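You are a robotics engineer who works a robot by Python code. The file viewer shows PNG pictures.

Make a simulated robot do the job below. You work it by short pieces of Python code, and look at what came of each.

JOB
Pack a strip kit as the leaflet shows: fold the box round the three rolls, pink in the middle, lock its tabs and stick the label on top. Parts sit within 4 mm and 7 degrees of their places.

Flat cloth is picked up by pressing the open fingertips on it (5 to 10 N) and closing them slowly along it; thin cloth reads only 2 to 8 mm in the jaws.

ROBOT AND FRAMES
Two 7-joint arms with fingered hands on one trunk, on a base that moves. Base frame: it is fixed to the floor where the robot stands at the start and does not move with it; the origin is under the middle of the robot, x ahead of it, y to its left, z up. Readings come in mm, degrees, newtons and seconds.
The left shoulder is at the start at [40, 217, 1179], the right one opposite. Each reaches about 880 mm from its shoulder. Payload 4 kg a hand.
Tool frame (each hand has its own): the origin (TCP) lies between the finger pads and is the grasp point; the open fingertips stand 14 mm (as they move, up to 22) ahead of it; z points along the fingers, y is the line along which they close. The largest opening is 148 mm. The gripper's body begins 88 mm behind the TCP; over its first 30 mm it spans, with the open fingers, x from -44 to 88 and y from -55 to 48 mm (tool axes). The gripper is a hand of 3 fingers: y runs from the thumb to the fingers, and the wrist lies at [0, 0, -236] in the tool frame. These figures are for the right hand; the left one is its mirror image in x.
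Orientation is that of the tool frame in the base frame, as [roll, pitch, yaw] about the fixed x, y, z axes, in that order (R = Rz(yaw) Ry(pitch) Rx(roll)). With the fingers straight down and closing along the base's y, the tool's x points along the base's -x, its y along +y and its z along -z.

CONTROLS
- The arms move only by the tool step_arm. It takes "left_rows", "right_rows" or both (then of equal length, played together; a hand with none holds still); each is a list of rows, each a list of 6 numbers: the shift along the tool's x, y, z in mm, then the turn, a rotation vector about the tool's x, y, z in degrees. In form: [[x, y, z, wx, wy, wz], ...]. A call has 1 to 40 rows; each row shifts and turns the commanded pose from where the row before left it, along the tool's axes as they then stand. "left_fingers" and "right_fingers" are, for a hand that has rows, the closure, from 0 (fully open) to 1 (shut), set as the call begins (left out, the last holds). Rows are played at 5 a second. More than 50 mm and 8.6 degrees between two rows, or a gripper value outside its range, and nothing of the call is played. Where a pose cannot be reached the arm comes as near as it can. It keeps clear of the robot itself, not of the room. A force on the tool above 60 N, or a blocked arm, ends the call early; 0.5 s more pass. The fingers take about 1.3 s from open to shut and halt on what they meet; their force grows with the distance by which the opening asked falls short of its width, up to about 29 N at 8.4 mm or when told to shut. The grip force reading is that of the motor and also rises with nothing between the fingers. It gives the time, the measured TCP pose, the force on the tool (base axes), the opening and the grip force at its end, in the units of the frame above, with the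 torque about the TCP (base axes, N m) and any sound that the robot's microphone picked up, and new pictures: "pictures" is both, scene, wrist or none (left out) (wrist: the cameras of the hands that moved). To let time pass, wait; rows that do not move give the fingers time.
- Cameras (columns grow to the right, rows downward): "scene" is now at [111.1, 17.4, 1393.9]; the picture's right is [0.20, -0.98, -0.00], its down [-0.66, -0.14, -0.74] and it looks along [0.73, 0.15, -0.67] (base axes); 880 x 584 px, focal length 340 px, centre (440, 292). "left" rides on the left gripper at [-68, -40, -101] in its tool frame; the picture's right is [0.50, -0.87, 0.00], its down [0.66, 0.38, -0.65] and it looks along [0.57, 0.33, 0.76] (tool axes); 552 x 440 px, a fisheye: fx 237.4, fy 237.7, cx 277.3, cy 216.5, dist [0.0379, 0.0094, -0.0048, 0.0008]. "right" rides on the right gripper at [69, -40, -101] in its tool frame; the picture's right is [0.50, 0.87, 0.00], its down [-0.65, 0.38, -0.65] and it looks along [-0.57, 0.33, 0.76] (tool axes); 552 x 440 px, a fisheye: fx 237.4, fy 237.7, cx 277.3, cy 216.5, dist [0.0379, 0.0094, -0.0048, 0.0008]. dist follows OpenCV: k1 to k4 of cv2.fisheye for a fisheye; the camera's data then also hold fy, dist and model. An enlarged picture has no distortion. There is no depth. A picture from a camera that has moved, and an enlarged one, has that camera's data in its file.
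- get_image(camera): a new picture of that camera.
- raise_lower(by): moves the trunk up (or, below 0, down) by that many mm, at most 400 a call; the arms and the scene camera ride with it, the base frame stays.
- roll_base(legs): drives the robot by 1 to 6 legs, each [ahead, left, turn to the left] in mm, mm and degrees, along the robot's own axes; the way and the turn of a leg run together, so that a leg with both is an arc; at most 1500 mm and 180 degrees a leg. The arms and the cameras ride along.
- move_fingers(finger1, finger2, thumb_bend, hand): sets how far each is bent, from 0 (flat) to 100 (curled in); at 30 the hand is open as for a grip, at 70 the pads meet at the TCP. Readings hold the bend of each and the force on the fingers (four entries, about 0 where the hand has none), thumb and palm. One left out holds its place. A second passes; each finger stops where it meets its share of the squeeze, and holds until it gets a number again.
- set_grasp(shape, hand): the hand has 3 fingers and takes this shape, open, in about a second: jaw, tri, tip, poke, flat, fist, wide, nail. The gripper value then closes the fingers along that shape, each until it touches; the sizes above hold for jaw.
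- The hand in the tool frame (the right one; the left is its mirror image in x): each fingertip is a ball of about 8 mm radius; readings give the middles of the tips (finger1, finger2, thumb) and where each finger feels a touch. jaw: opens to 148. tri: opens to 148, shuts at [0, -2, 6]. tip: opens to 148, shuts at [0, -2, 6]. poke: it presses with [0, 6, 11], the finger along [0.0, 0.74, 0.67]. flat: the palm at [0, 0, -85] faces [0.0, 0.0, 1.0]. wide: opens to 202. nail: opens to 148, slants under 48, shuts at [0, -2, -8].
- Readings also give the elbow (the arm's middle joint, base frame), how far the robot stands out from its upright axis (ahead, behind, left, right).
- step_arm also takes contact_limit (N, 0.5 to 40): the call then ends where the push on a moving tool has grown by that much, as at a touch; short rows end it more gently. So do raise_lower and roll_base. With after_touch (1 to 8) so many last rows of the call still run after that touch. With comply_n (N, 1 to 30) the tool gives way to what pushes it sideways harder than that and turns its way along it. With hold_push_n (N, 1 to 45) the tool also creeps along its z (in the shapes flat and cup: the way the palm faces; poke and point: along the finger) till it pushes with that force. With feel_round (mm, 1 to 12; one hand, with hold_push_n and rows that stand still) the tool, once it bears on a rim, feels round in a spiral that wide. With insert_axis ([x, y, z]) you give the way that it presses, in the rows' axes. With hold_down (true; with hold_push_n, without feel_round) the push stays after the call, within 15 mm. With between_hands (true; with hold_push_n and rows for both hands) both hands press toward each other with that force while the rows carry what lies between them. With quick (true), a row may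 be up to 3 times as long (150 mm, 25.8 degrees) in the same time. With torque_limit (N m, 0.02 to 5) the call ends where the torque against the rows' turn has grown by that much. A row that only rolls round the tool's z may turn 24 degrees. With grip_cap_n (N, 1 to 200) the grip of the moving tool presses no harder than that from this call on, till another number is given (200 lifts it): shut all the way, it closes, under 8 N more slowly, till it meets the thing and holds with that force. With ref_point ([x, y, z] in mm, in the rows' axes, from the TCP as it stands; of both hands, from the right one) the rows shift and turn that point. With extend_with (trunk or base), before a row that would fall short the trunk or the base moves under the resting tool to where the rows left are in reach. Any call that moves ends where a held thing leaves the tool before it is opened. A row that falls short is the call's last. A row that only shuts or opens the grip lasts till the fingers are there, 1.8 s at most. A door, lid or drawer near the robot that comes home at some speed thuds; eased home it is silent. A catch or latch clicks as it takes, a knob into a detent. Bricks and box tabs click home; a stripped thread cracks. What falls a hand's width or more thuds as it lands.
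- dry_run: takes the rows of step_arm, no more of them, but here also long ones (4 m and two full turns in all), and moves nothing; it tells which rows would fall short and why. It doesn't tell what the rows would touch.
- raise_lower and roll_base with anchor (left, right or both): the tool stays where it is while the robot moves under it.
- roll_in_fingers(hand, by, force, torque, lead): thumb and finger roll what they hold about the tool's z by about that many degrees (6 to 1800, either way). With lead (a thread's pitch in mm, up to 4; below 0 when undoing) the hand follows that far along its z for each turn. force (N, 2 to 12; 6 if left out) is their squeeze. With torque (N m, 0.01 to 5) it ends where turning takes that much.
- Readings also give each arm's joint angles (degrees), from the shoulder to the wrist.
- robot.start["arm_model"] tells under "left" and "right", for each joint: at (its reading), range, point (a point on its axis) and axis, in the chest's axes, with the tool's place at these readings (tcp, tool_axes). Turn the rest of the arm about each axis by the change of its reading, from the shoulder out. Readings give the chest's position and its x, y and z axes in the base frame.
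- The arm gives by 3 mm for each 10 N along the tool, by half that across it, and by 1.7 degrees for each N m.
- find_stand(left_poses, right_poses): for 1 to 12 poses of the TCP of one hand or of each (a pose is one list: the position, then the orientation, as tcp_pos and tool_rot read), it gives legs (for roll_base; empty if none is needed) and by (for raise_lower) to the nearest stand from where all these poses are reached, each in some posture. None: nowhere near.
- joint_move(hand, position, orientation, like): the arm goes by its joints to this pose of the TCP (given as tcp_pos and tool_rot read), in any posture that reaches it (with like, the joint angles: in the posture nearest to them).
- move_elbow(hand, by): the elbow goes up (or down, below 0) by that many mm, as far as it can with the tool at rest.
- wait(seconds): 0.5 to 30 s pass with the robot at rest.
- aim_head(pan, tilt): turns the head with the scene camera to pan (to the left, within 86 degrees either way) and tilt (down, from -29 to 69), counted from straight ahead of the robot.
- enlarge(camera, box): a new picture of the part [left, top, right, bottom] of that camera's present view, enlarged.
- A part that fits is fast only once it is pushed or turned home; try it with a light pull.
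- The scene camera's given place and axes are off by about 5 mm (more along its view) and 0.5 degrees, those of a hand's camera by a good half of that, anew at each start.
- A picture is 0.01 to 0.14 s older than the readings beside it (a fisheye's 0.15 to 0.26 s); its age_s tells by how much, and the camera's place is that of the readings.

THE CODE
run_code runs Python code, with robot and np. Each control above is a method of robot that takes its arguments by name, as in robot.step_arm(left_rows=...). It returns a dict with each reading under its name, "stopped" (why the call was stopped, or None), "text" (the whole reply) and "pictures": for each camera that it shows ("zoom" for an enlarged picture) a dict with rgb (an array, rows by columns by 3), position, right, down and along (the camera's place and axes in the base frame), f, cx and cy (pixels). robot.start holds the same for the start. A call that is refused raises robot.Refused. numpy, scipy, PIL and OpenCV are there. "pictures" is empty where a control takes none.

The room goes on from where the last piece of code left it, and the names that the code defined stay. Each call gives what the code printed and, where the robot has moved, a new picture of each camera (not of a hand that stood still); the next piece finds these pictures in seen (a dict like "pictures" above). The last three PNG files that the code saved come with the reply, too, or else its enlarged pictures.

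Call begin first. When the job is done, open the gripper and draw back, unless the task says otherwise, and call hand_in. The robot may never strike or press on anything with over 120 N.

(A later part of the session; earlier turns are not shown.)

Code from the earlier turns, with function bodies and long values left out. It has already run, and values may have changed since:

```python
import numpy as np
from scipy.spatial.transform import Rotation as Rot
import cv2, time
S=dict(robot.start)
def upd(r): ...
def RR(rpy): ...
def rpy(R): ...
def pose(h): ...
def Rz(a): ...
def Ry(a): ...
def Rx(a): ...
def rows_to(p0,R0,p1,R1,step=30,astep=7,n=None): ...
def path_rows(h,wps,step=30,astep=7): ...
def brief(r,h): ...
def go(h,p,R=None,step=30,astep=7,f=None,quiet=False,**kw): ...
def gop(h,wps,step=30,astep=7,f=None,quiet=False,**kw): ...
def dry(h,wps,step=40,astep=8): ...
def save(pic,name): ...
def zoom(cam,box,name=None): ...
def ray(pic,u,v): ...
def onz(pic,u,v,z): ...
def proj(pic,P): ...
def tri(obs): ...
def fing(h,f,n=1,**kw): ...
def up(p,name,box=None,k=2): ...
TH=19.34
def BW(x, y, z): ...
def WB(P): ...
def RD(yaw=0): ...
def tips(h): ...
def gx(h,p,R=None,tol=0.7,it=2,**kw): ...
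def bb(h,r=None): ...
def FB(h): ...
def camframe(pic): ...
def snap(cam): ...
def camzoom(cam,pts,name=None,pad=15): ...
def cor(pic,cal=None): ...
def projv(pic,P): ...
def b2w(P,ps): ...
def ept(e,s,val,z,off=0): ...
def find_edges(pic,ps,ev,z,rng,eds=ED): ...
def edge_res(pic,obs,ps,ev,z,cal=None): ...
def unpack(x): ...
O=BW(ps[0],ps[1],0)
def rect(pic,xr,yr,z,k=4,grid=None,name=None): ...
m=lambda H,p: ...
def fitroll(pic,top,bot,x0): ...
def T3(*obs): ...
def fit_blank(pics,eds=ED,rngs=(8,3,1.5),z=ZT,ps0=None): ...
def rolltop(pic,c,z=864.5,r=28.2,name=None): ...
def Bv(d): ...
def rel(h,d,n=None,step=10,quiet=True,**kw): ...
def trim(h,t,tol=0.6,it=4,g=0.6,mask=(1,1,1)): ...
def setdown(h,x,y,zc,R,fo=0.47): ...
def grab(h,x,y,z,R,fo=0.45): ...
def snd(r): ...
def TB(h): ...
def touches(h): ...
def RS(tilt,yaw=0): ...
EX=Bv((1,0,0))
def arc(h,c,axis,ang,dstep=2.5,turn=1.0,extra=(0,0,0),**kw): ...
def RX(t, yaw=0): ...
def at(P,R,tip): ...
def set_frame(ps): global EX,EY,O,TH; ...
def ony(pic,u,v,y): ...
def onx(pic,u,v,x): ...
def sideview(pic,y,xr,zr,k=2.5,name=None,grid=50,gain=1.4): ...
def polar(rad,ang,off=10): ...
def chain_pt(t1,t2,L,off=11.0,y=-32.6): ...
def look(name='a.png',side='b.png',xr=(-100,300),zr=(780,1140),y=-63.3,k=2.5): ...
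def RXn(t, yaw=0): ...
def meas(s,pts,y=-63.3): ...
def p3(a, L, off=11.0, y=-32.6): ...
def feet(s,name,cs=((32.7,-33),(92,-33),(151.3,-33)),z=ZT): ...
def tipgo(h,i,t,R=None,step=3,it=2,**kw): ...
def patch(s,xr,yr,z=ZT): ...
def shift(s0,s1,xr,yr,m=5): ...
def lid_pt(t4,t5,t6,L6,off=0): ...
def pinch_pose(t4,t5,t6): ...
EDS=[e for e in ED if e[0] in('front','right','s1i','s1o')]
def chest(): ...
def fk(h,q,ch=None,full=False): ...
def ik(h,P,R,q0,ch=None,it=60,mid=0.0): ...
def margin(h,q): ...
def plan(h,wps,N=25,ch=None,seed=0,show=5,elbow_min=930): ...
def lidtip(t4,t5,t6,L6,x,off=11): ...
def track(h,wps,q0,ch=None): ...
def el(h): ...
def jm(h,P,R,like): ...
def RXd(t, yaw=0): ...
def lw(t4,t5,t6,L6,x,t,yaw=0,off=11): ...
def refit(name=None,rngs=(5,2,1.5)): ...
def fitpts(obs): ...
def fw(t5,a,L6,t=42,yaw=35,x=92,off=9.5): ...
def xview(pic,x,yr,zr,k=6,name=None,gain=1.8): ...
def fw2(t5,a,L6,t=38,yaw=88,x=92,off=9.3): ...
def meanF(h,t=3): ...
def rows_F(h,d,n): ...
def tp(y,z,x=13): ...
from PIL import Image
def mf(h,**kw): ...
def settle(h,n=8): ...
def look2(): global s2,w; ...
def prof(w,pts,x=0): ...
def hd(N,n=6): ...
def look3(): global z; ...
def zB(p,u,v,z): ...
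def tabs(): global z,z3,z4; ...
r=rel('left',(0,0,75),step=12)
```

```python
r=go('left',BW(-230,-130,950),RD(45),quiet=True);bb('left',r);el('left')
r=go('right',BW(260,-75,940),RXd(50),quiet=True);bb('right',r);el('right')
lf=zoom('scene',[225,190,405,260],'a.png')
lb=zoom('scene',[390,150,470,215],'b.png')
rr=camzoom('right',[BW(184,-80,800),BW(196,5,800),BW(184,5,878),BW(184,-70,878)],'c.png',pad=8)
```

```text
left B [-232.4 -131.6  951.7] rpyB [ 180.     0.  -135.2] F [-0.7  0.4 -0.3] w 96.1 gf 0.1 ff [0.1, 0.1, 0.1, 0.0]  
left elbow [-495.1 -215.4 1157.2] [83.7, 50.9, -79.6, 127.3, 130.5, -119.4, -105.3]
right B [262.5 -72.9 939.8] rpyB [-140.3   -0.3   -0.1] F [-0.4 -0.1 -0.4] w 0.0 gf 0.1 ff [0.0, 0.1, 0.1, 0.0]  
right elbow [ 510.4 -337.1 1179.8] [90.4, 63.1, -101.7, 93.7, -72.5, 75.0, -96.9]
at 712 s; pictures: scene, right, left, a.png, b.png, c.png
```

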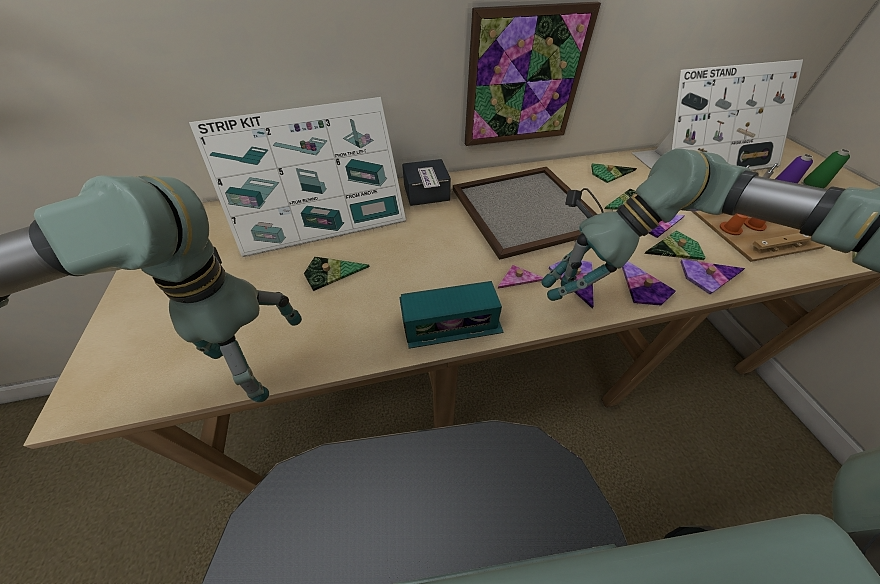

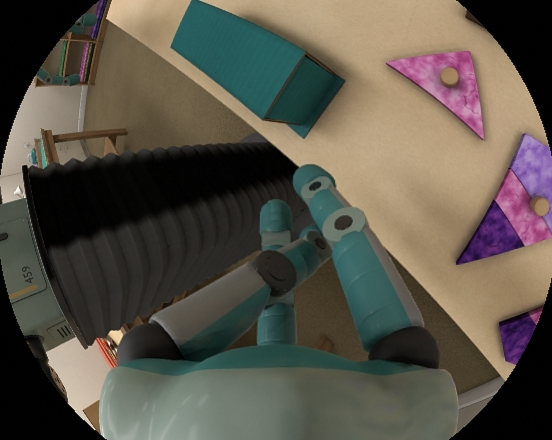

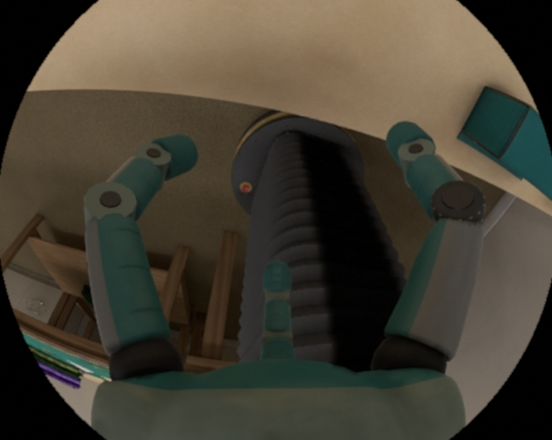

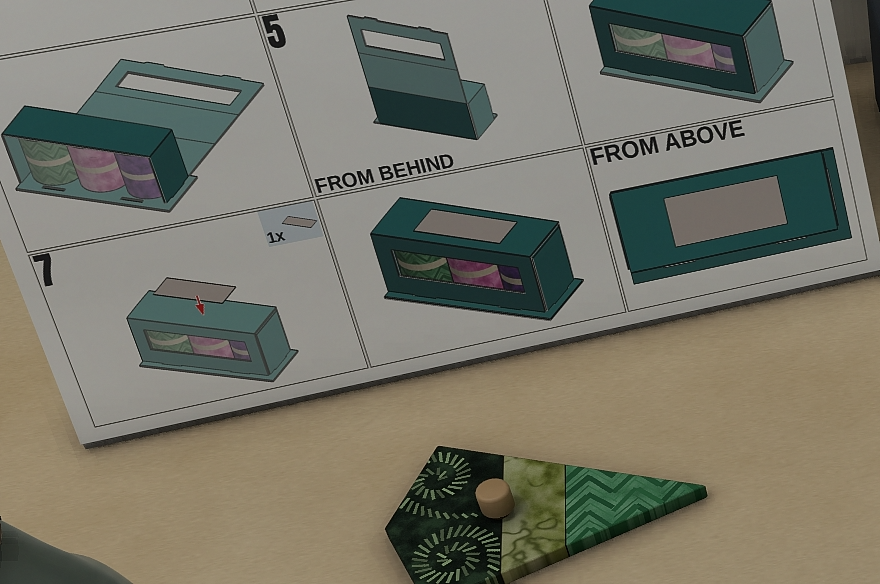

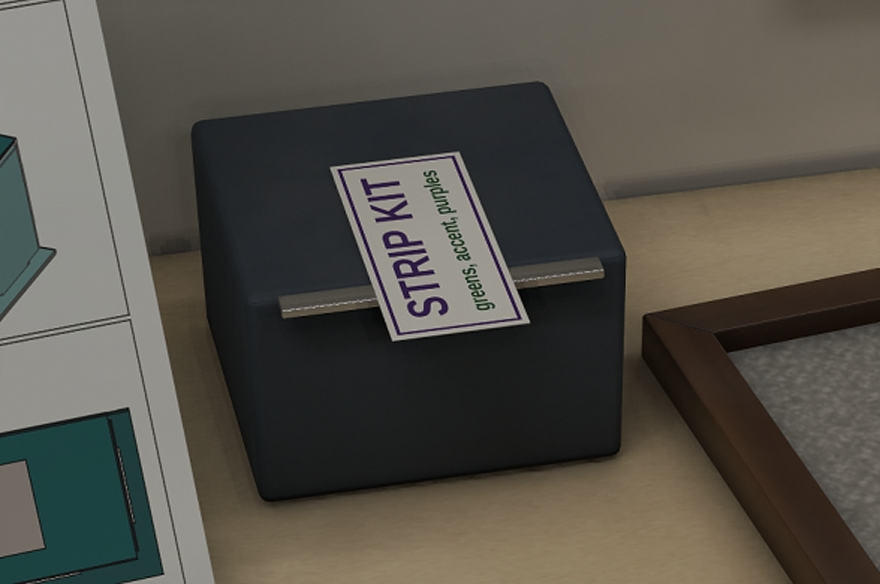

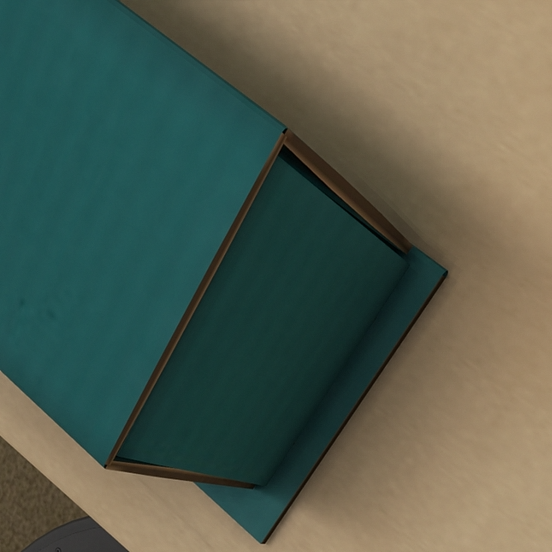

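```python
r=go('right',BW(255,-85,885),RXd(50),quiet=True);bb('right',r);print(TB('right'))
rr=camzoom('right',[BW(180,-70,800),BW(196,2,800),BW(184,2,815),BW(196,-70,800)],'c.png',pad=3)
im=rr['rgb'].astype(float);im=np.clip((im/255)**0.55*255,0,255).astype(np.uint8);Image.fromarray(im).resize((1104,1104),Image.BICUBIC).save('c.png')
```

```text
right B [252.8 -85.5 885. ] rpyB [-140.2    0.2    0. ] F [ 0.1  0.6 -0.4] w 0.0 gf 0.0 ff [0.0, 0.0, 0.0, 0.0]  
[[252.5 -72.5 866.3]
 [250.  -99.9 868.8]
 [285.4 -85.3 871.6]]
at 713 s; pictures: scene, right, c.png
```

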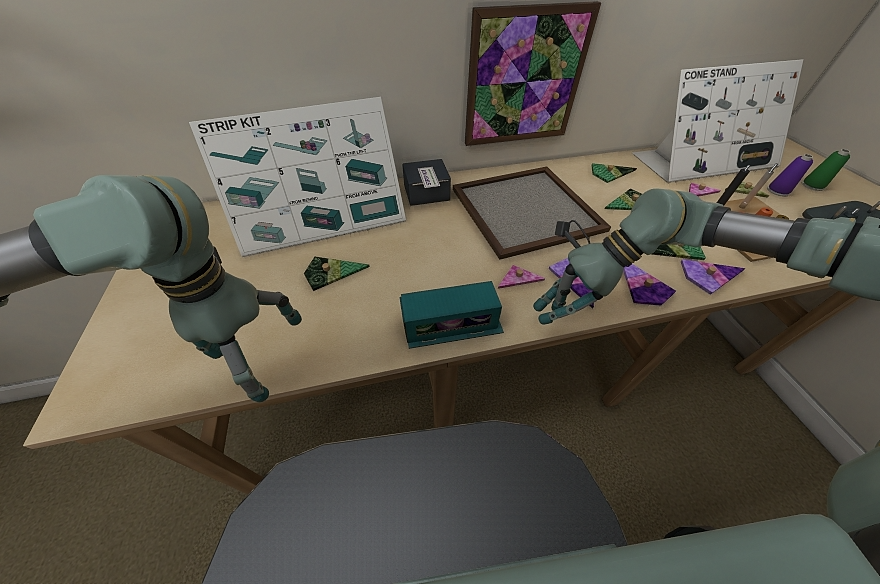

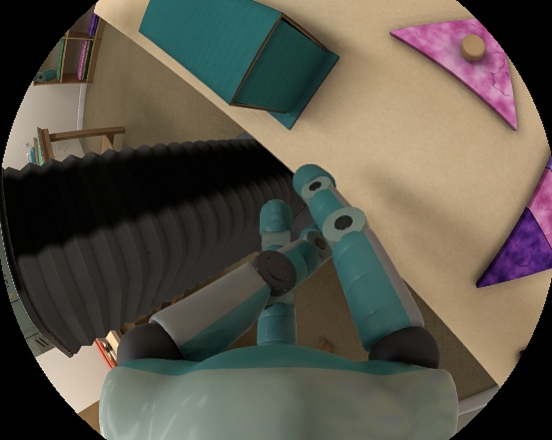

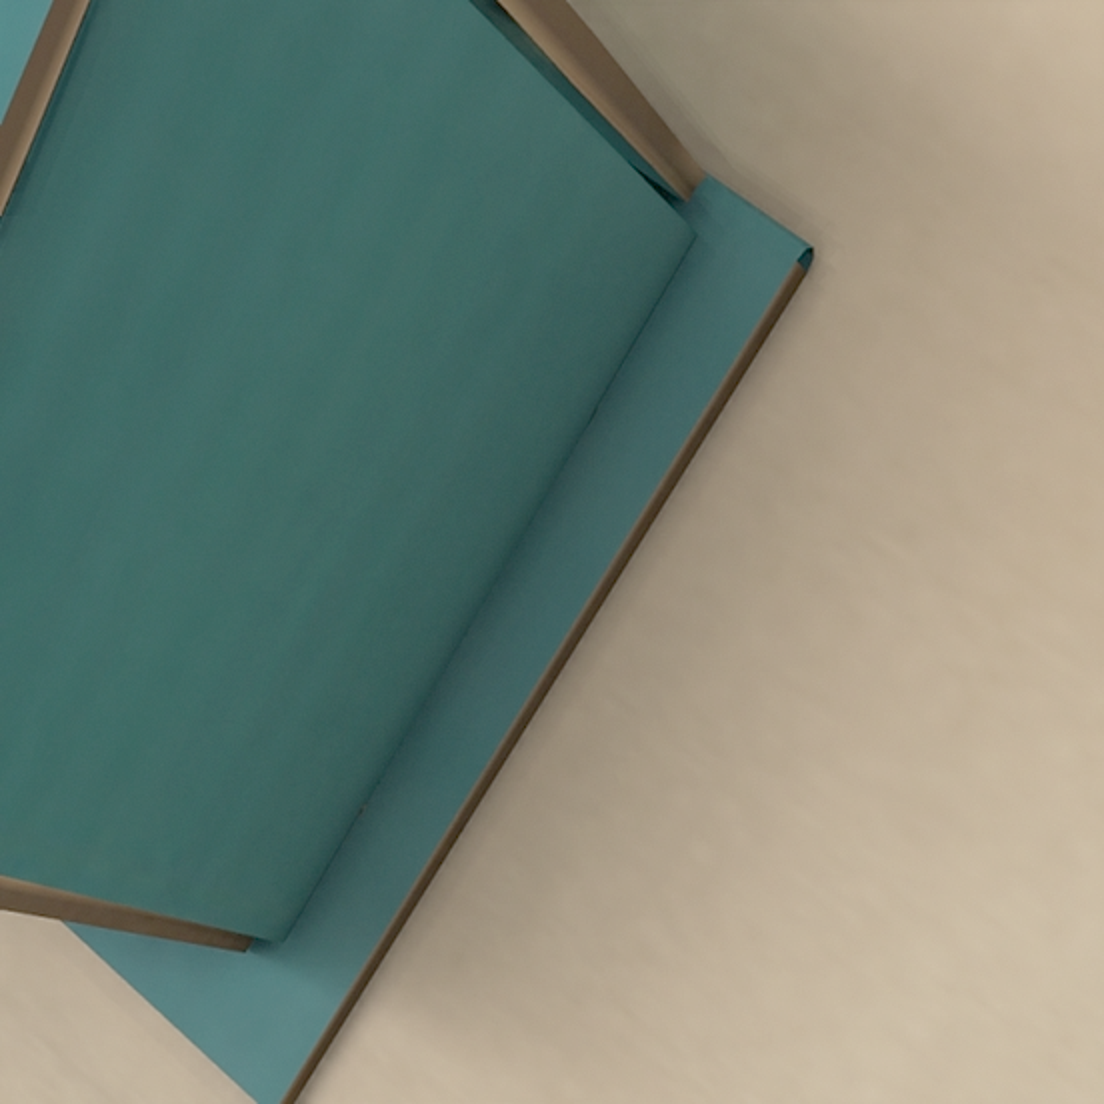

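```python
print([j['range'] for j in robot.start['arm_model']['right']['joints']] if 'joints' in robot.start['arm_model']['right'] else robot.start['arm_model']['right'])
lb['cam']='scene';lb['Rm']=snap('scene')['Rm']
for k,(u,v) in {'nearL':(392,341),'nearR':(530,323),'farL':(330,167),'farR':(459,152),'barL':(280,300),'barR':(604,262),'dbackL':(195,122),'dbackR':(546,83)}.items(): print(k,zB(lb,u,v,874))
for k,(u,v) in {'wall1':(170,255),'wall2':(700,188),'dfootL':(265,499),'dfootR':(620,454)}.items(): print(k,zB(lb,u,v,800))
print(WB([581,-122,0]),WB([*S['robot x, y, heading'][:2],0]))
```

```text
{'at': [100.34, 43.9, -74.17, 117.99, -122.66, 135.11, 117.22], 'range': [[-66.0, 170.0], [-23.0, 147.0], [-147.0, 147.0], [2.0, 144.0], [-164.0, 164.0], [-164.0, 164.0], [-172.0, 172.0]], 'point': [[34.5, -146.3, 1.0], [34.5, -216.5, 1.0], [112.1, -292.4, 15.5], [311.4, -448.9, 61.2], [356.7, -374.2, 95.4], [394.9, -197.1, 148.8], [395.4, -197.1, 93.8]], 'axis': [[0.0, -1.0, 0.0001], [0.1841, -0.0001, -0.9829], [0.7082, -0.6934, 0.1327], [-0.363, -0.1965, 0.9108], [0.2023, 0.9376, 0.2829], [-0.3922, 0.77, -0.5033], [0.0082, 0.0002, -1.0]], 'slides': [False, False, False, False, False, False, False], 'tcp': [396.8, -197.0, -86.8], 'tool_axes': [[-1.0, -0.0003, -0.0082], [-0.0003, 1.0, 0.0002], [0.0082, 0.0002, -1.0]]}
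nearL [107.  358.2 874. ]
nearR [149.  359.5 874. ]
farL [104.5 458.4 874. ]
farR [146.3 459.3 874. ]
barL [ 77.7 386.4 874. ]
barR [177.9 387.5 874. ]
dbackL [ 66.2 494.2 874. ]
dbackR [182.3 496.1 874. ]
wall1 [ 57.3 540.4 800. ]
wall2 [249.9 546.6 800. ]
dfootL [ 69.2 392.1 800. ]
dfootR [186.  393.5 800. ]
[ 73.8 -63.5   0. ] [ -34.2 -534.5    0. ]
at 713 s; pictures: none, as the robot has not moved
```

```python
def chest_at(bB,hd_rel,dz=0):
    cp,cR=chest();x,y,th=S['robot x, y, heading']
    off=Rz(-th)@(cp-np.array([x,y,0]))
    th2=TH+hd_rel
    return BW(bB[0],bB[1],0)+Rz(th2)@off+np.array([0,0,dz]),Rz(th2-th)@cR
for yaw in (0,180):
  for st,hd_ in (((-30,-360),38),):
    print('pick yaw',yaw,st,hd_)
    res=plan('right',[(BW(127,409,940),RD(yaw)),(BW(127,409,875),RD(yaw))],N=30,ch=chest_at(st,hd_),show=4)
for yaw in (-90,90):
    print('place yaw',yaw)
    res=plan('right',[(BW(92,-33,940),RD(yaw)),(BW(92,-33,877),RD(yaw))],N=30,ch=chest_at((-30,-540),10),show=4)
```

```text
pick yaw 0 (-30, -360) 38
40 [  81.   17.   73.   53.  -28. -124.  -76.] [  74.   17.   75.   50.  -27. -117.  -78.] elbow [  18.  154. 1138.] [  25.  149. 1099.]
39 [  73.   59.  -55.   53.  114. -125.  -19.] [  65.   57.  -54.   50.  108. -113.  -26.] elbow [ 229.  152. 1137.] [ 225.  148. 1108.]
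39 [ 94.  16.  99.  53.  49. 101.  28.] [ 86.  17. 100.  50.  58.  97.  31.] elbow [  13.  155. 1201.] [  17.  156. 1154.]
39 [  86.   16.   83.   53.  -44. -115.  -82.] [  79.   17.   85.   50.  -42. -109.  -84.] elbow [  12.  155. 1161.] [  19.  152. 1120.]
pick yaw 180 (-30, -360) 38
40 [  82.   17.   75.   53.  -30. -123.  103.] [  75.   17.   77.   50.  -30. -115.  101.] elbow [  17.  154. 1141.] [  24.  149. 1102.]
39 [  85.   16.   81.   53.  -41. -117.   99.] [  78.   17.   83.   50.  -39. -110.   97.] elbow [  13.  155. 1157.] [  19.  151. 1117.]
39 [  80.   17.   72.   53.  -26. -125.  105.] [  74.   17.   74.   50.  -26. -117.  103.] elbow [  19.  154. 1136.] [  26.  149. 1097.]
39 [  91.   16.   94.   53.  -60. -106.   93.] [  84.   17.   96.   50.  -57. -100.   91.] elbow [  11.  155. 1188.] [  16.  155. 1144.]
place yaw -90
38 [  87.   42.  -88.  106.  124. -111.  110.] [  79.   42.  -88.  105.  115. -106.  106.] elbow [ 350. -140. 1171.] [ 348. -143. 1131.]
38 [  93.   42.  -96.  106.  124. -103.  106.] [ 85.  42. -96. 105. 114. -99. 104.] elbow [ 349. -140. 1197.] [ 347. -140. 1154.]
37 [ 102.   41. -108.  106. -112.   93. -134.] [  94.   40. -110.  105. -116.   87. -131.] elbow [ 344. -141. 1233.] [ 339. -135. 1195.]
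30 [  88.   42.  -88.  106. -127.  110. -142.] [  85.   42.  -96.  105. -126.   99. -137.] elbow [ 350. -140. 1173.] [ 347. -140. 1153.]
place yaw 90
35 [  75.   40.  -70.  106.  128. -129.  -61.] [  68.   40.  -72.  105.  117. -121.  -68.] elbow [ 342. -143. 1118.] [ 343. -152. 1082.]
34 [ 105.   40. -113.  106.  123.  -88.  -81.] [  94.   40. -109.  105.  114.  -87.  -81.] elbow [ 339. -141. 1248.] [ 339. -135. 1194.]
26 [  71.   39.  -63.  106.  131. -138.  -56.] [  64.   39.  -65.  105.  118. -128.  -65.] elbow [ 335. -144. 1096.] [ 338. -156. 1064.]
25 [  70.   39.  -62.  106.  132. -139.  -55.] [  64.   39.  -64.  105.  118. -129.  -65.] elbow [ 334. -145. 1093.] [ 337. -157. 1061.]
at 713 s; pictures: none, as the robot has not moved
```

```python
r=go('right',BW(230,-110,1020),RXd(70),quiet=True);bb('right',r);el('right')
r=upd(robot.set_grasp(shape='nail',hand='right'))
res=plan('right',[(BW(200,-110,1020),RD(-45))],N=30,show=8)
```

```text
right B [ 230.1 -112.3 1018.8] rpyB [-159.9   -0.2    0. ] F [ 0.1 -0.8 -0.1] w 0.0 gf 0.1 ff [0.0, 0.0, 0.0, 0.0]  
right elbow [ 495.2 -325.9 1247. ] [110.7, 59.3, -105.9, 112.3, -91.3, 86.9, -69.6]
19 [ 127.   38. -128.  114.  135.  -80.   36.] [ 127.   38. -128.  114.  135.  -80.   36.] elbow [ 409. -270. 1350.] [ 409. -270. 1350.]
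9 [  79.   41.  -60.  114.  155. -152.   87.] [  79.   41.  -60.  114.  155. -152.   87.] elbow [ 423. -232. 1140.] [ 423. -232. 1140.]
8 [ 134.   33. -139.  114.  137.  -70.   29.] [ 134.   33. -139.  114.  137.  -70.   29.] elbow [ 385. -276. 1383.] [ 385. -276. 1383.]
8 [  79.   41.  -59.  114.  156. -153.   88.] [  79.   41.  -59.  114.  156. -153.   88.] elbow [ 423. -231. 1138.] [ 423. -231. 1138.]
6 [-54. 141.  54. 114. 135. -83.  38.] [-54. 141.  54. 114. 135. -83.  38.] elbow [ 413. -269. 1341.] [ 413. -269. 1341.]
6 [-53. 141.  53. 114. 135. -81.  37.] [-53. 141.  53. 114. 135. -81.  37.] elbow [ 410. -270. 1346.] [ 410. -270. 1346.]
2 [ -64.  137.   69.  114. -103.   96.  169.] [ -64.  137.   69.  114. -103.   96.  169.] elbow [ 431. -261. 1296.] [ 431. -261. 1296.]
2 [-48. 145.  44. 114. 137. -73.  31.] [-48. 145.  44. 114. 137. -73.  31.] elbow [ 393. -275. 1373.] [ 393. -275. 1373.]
at 716 s; pictures: scene, right
```

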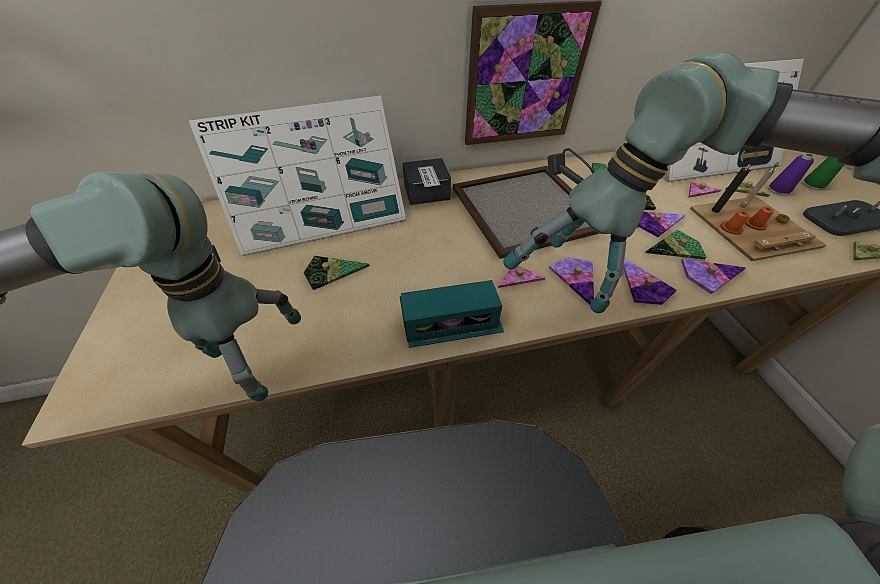

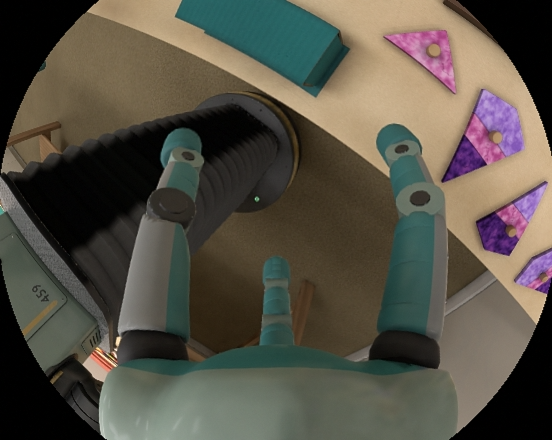

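```python
q,ok=ik('right',BW(200,-60,1015),RD(-45),[105,42,-100,105,130,-105,55]);print(q,ok)
try: r=jm('right',BW(200,-60,1015),RD(-45),q)
except robot.Refused as e: print('refused',e)
```

```text
[ 104.6   40.6  -98.7  102.5  135.4 -107.5   46.9] True
right B [ 199.9  -59.4 1015.3] rpyB [-179.7    0.1  135.1] F [0.4 0.3 0.6] w 147.5 gf 0.1 ff [0.1, 0.0, 0.0, 0.0]  
right elbow [ 417.7 -234.9 1255.6] [106.3, 40.9, -100.2, 103.7, 135.6, -106.4, 46.8]
at 723 s; pictures: scene, right
```

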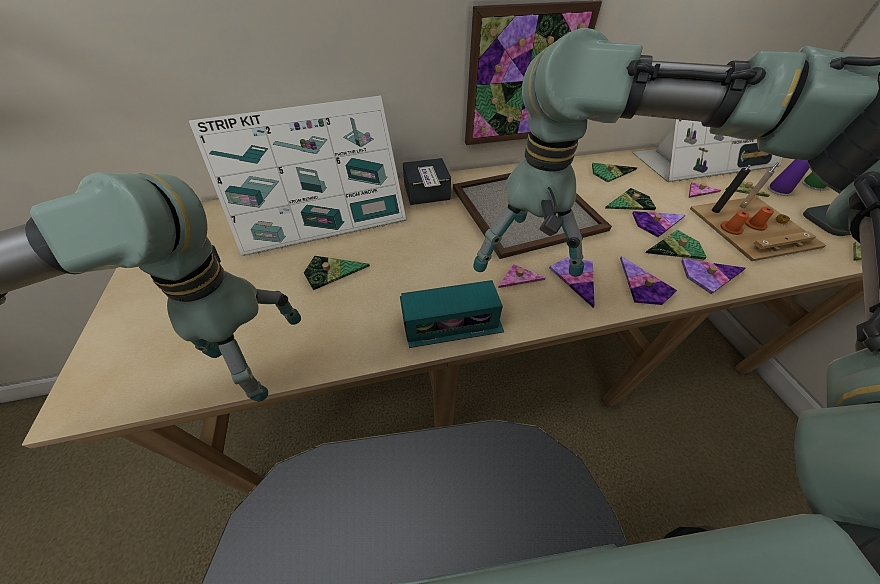

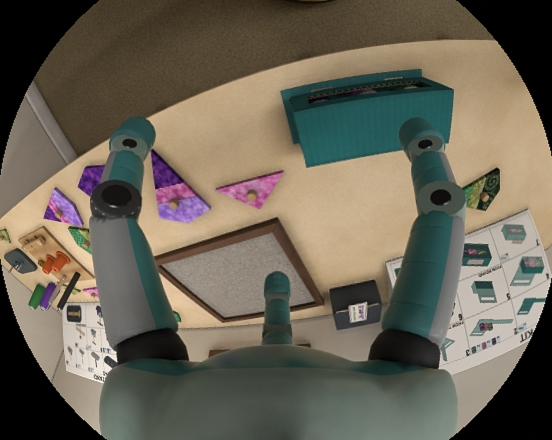

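```python
print(EDS)
s2=camzoom('scene',[BW(-10,-85,800),BW(200,-85,800),BW(200,5,880),BW(-10,5,880)],None,pad=2)
def bright(p,name,g=0.6,k=1.5):
    im=np.clip((p['rgb']/255.)**g*255,0,255).astype(np.uint8);H,W=im.shape[:2]
    Image.fromarray(im).resize((int(W*k),int(H*k)),Image.BICUBIC).save(name)
bright(s2,'a.png',k=1.5)
```

```text
[('front', 'y', -77, (4, 192), 1), ('right', 'x', 196, (-73, -3), -1), ('s1i', 'y', -63.8, (33, 54), 1), ('s1o', 'y', -68, (33, 54), -1), ('s1i', 'y', -63.8, (132, 153), 1), ('s1o', 'y', -68, (132, 153), -1)]
at 723 s; pictures: a.png
```

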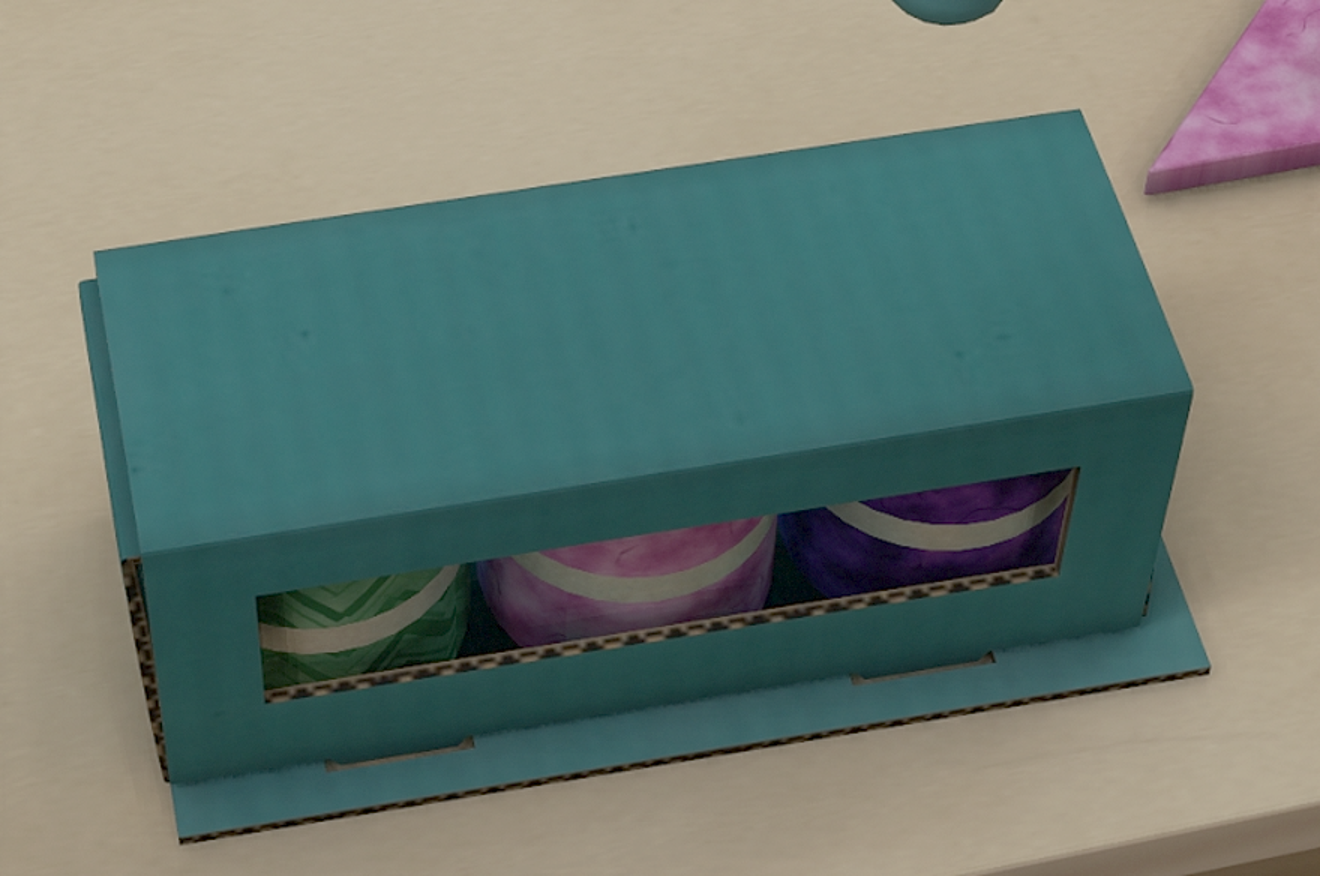

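```python
k=1.5
ps=fitpts([(s2,(0,-76.7,802.4),np.array((179,837))/k),(s2,(195.3,-76.7,802.4),np.array((1210,666))/k),(s2,(28.5,-69,802.4),np.array((329,772))/k),(s2,(156.3,-69,802.4),np.array((995,661))/k)])
set_frame(ps);print(O,TH)
for nm,(u,v) in {'lidBL':(94,252),'lidBR':(1081,109),'lidFR':(1193,390),'lidFL':(140,553)}.items(): print(nm,zB(s2,u/k,v/k,876))
im=np.clip((s2['rgb']/255.)**0.6*255,0,255).astype(np.uint8);im=cv2.resize(im,None,fx=2,fy=2,interpolation=cv2.INTER_CUBIC)
for c in (32.9,92,151.3):
  for zz in (802.5,830.5,837.5):
    a=np.radians(np.arange(180,361,6));P=np.c_[c+28.2*np.cos(a),-33+28.2*np.sin(a),np.full(a.size,zz)]
    for u,v in projv(cor(s2),b2w(P,np.zeros(3)))*2: cv2.circle(im,(int(u),int(v)),1,(255,255,0),-1)
Image.fromarray(im[540:1040,250:1550]).save('a.png')
```

```text
pose [-2.24, 1.09, -0.51] res [ 0.1 -0.4 -0.3 -0.4 -0.2  0.3  0.5  0.4]
[611.7 -27.1   0. ] 21.88958896720448
lidBL [ -0.    1.3 876. ]
lidBR [184.7   1.2 876. ]
lidFR [184.7 -66.3 876. ]
lidFL [ -0.3 -66.  876. ]
at 723 s; pictures: a.png
```

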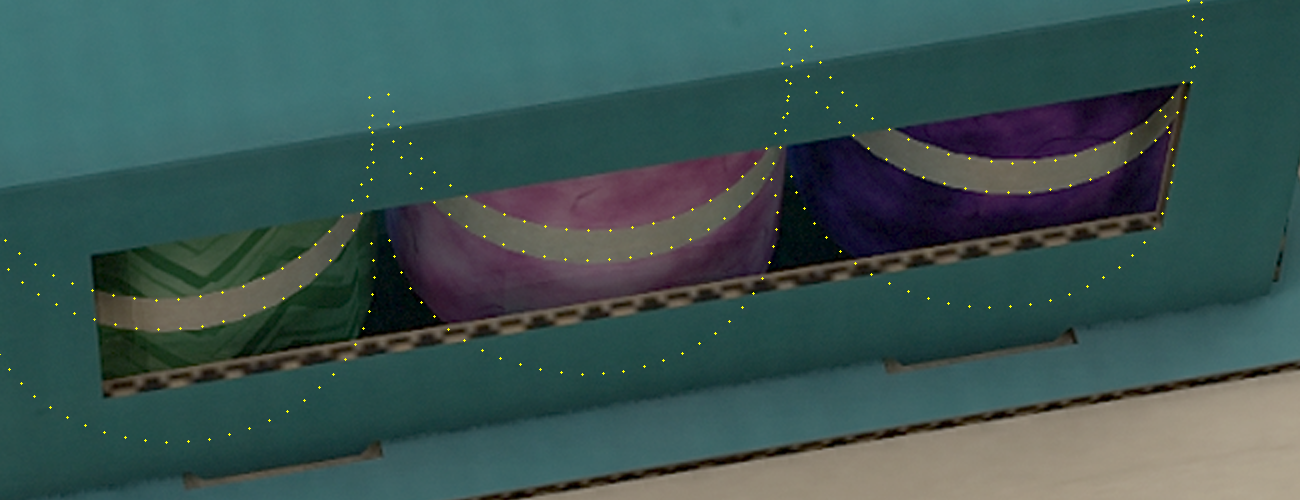

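```python
r=upd(robot.aim_head(pan=80,tilt=45));Image.fromarray(r['pictures']['scene']['rgb']).save('a.png')
r=upd(robot.aim_head(pan=-8,tilt=60))
print(WB([*S['robot x, y, heading'][:2],0]),S['robot x, y, heading'],S['stands out'])
```

```text
[ -27.3 -535.8    0. ] [104.4, -201.6, 19.2] [580.0, 276.0, 550.0, 504.0]
at 727 s; pictures: scene, a.png
```

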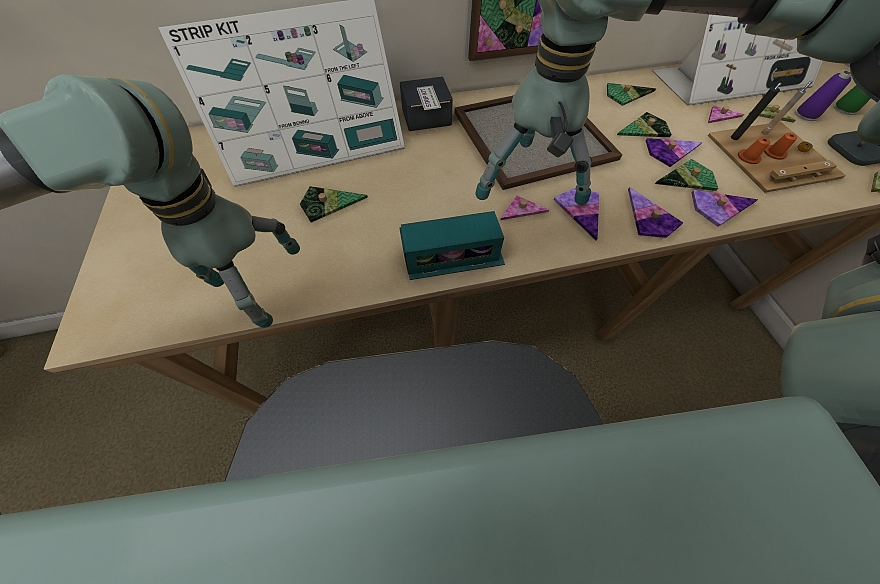

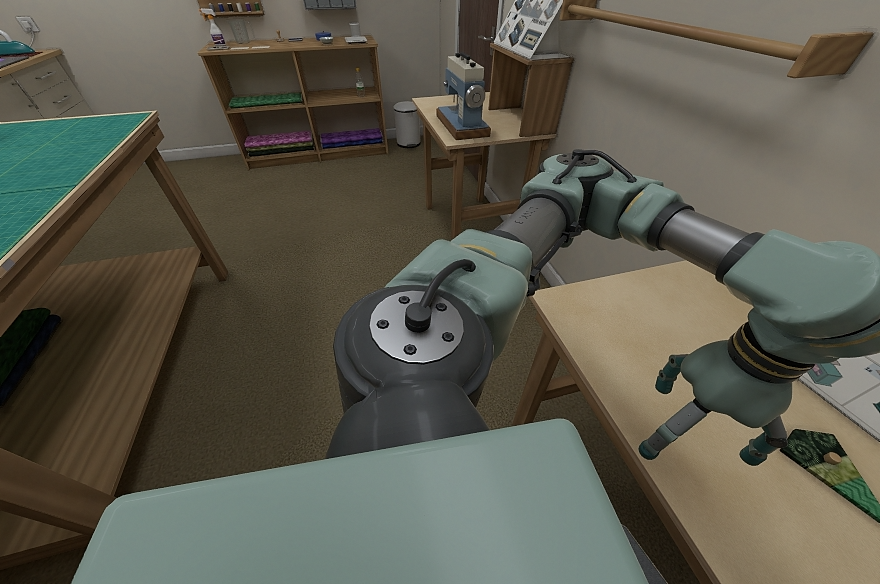

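```python
def drive_to(bB,hrel,turn_first=False,**kw):
    x,y,th=S['robot x, y, heading'];T=BW(bB[0],bB[1],0);dth=TH+hrel-th
    if turn_first:
        d=Rz(-(th+dth))@(T-np.array([x,y,0]));legs=[[0,0,float(dth)],[float(d[0]),float(d[1]),0]]
    else:
        d=Rz(-th)@(T-np.array([x,y,0]));legs=[[float(d[0]),float(d[1]),0],[0,0,float(dth)]]
    print(legs);r=upd(robot.roll_base(legs=legs,**kw))
    print(r['stopped'],snd(r),WB([*S['robot x, y, heading'][:2],0]),S['robot x, y, heading'][2]-TH);return r
r=drive_to((-40,-368),38)
r=upd(robot.aim_head(pan=-52,tilt=42));bb('right');bb('left');el('right')
```

```text
[[167.0291450323125, 20.596902827647373, 0], [0, 0, 40.689588967204486]]
None  [ -36.7 -359.9    0. ] 37.61041103279552
right B [-172.6  146.1 1015.9] rpyB [-179.8    0.1  175.9] F [ 0.2 -0.6  0.5] w 147.5 gf 0.1 ff [0.0, 0.0, 0.0, 0.1]  
left B [-452.4 -188.7  951.3] rpyB [179.9   0.  -94.4] F [ 0.4 -0.1  0.1] w 96.1 gf 0.1 ff [0.1, 0.0, 0.0, 0.0]  
right elbow [ 109.6  155.8 1257.9] [106.2, 40.9, -100.2, 103.6, 135.5, -106.4, 46.7]
at 732 s; pictures: scene, right, left
```

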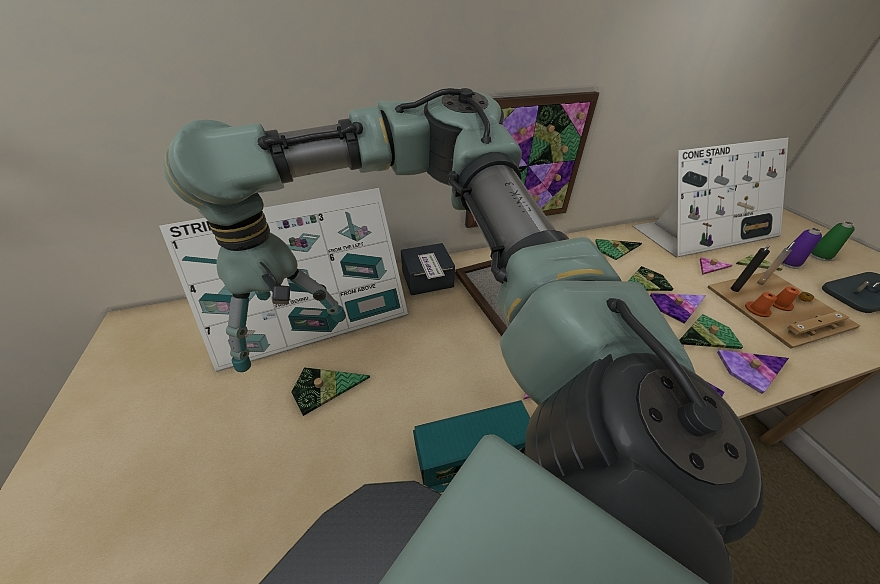

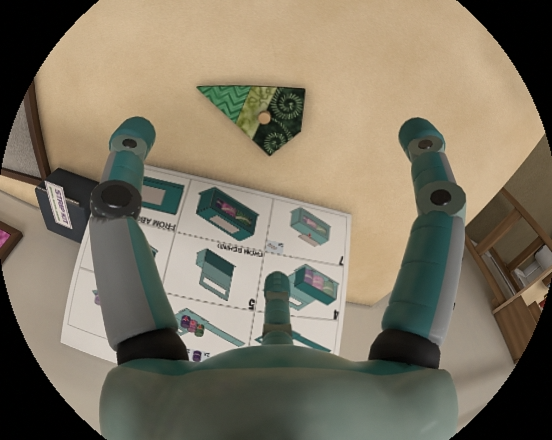

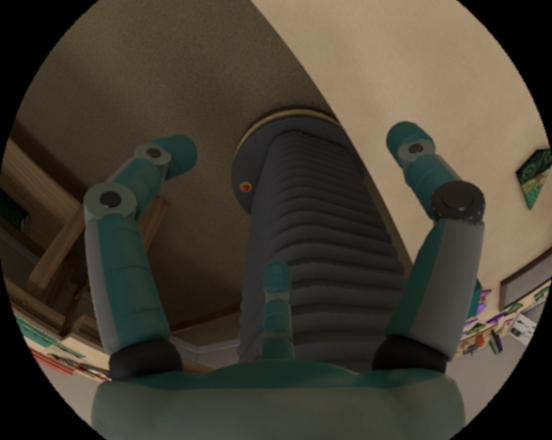

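```python
wps=[(BW(0,150,1000),RD(0)),(BW(140,200,960),RD(0)),(BW(140,290,930),RD(0))]
dry('right',wps)
r=gop('right',wps,f=0.6,quiet=True);bb('right',r);el('right');print(TB('right'))
LB=[BW(100,350,870),BW(158,350,870),BW(100,465,876),BW(158,465,876)]
v1=camzoom('right',LB,'a.png',pad=6)
```

```text
every row is in reach
right fingertips at the last pose, as now bent (base frame): [[852.0, -37.0, 923.0], [984.0, 16.0, 923.0], [964.0, -125.0, 923.0]]
right B [141.7 290.2 928.6] rpyB [179.8  -0.3 179.9] F [-0.   0.4  0.4] w 57.7 gf 0.0 ff [0.0, 0.0, 0.0, 0.1]  
right elbow [ 335.4   85.6 1184.1] [95.9, 80.0, -99.6, 92.5, 123.7, -104.1, -7.5]
[[124.  256.8 930.9]
 [122.7 322.8 930.6]
 [178.4 289.6 929.6]]
at 736 s; pictures: scene, right, a.png
```

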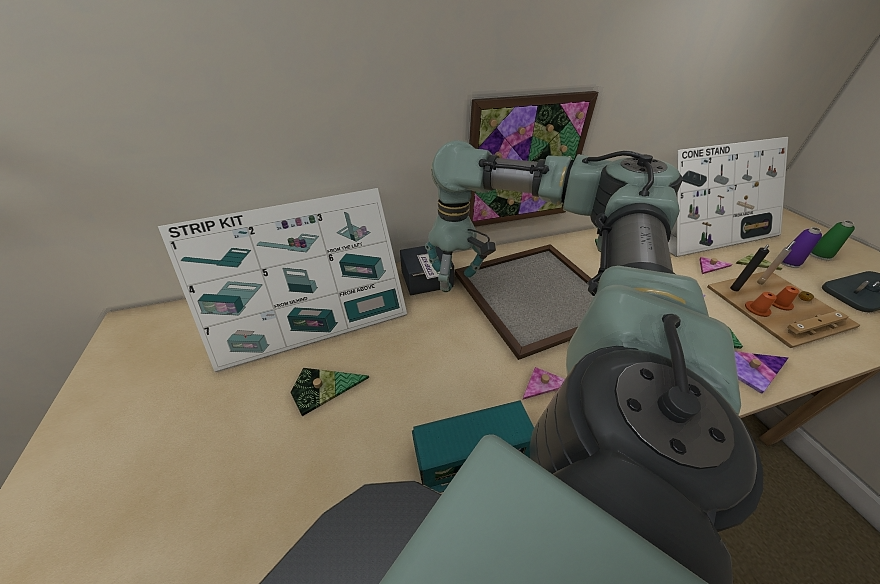

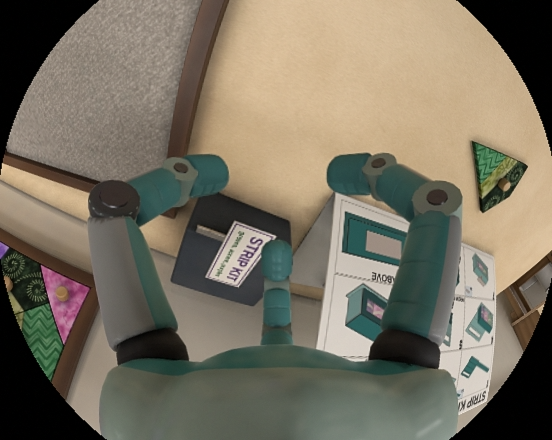

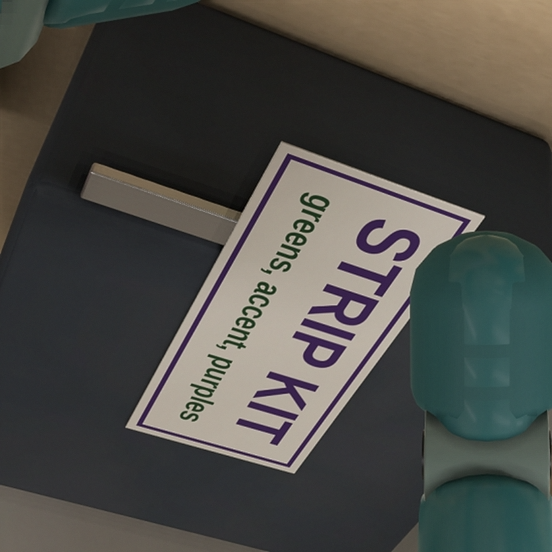

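```python
def RT(t,yaw=0): return Rot.from_rotvec(EX*np.radians(t)).as_matrix()@RD(yaw)
wps=[(BW(160,290,900),RT(20)),(BW(165,300,855),RT(40))]
dry('right',wps)
r=gop('right',wps,quiet=True);bb('right',r);el('right');print(TB('right'))
v2=camzoom('right',LB,'a.png',pad=6);print(WB(cor(v2)['position']))
```

```text
every row is in reach
right fingertips at the last pose, as now bent (base frame): [[920.0, -60.0, 835.0], [966.0, -40.0, 878.0], [965.0, -101.0, 856.0]]
right B [166.7 301.  857. ] rpyB [-179.5   40.1 -179.6] F [-0.7  0.7 -0.1] w 57.7 gf 0.1 ff [0.1, 0.1, 0.1, 0.0]  
right elbow [ 386.5   36.3 1165.8] [79.5, 90.8, -109.7, 120.1, 46.8, -68.4, 21.9]
[[149.3 274.1 837. ]
 [147.5 324.6 879.5]
 [203.4 300.  857.8]]
[207.6 181.3 890.3]
at 737 s; pictures: scene, right, a.png
```

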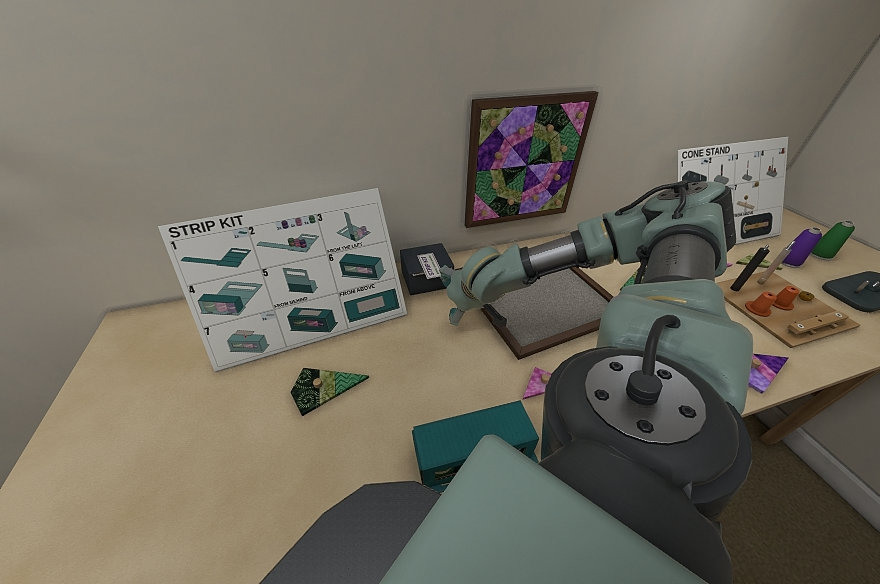

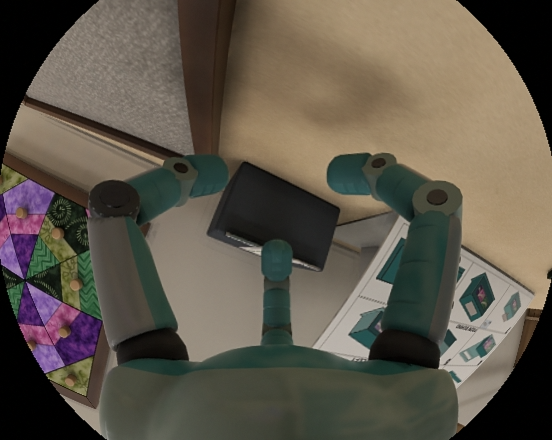

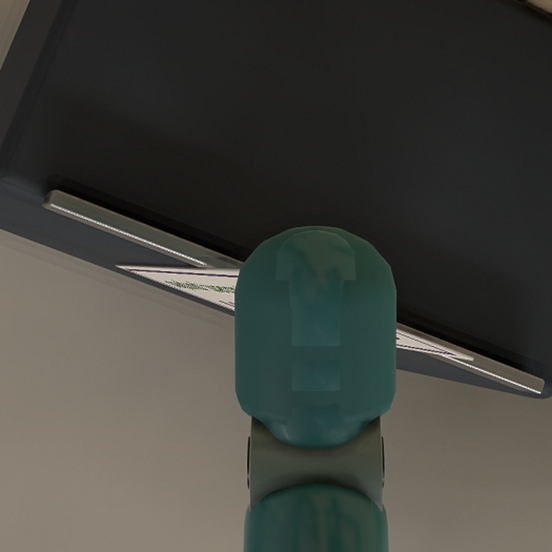

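```python
r=rel('right',(-50,-5,0),step=15);bb('right',r)
v3=camzoom('right',LB,None,pad=4);print(WB(cor(v3)['position']));bright(v3,'a.png',0.7,2)
```

```text
right B [114.  295.7 854.9] rpyB [-179.6   40.1 -179.7] F [-0.4 -0.5  0.4] w 57.7 gf 0.1 ff [0.1, 0.0, 0.0, 0.1]  
[156.8 176.2 891.4]
at 739 s; pictures: scene, right, a.png
```

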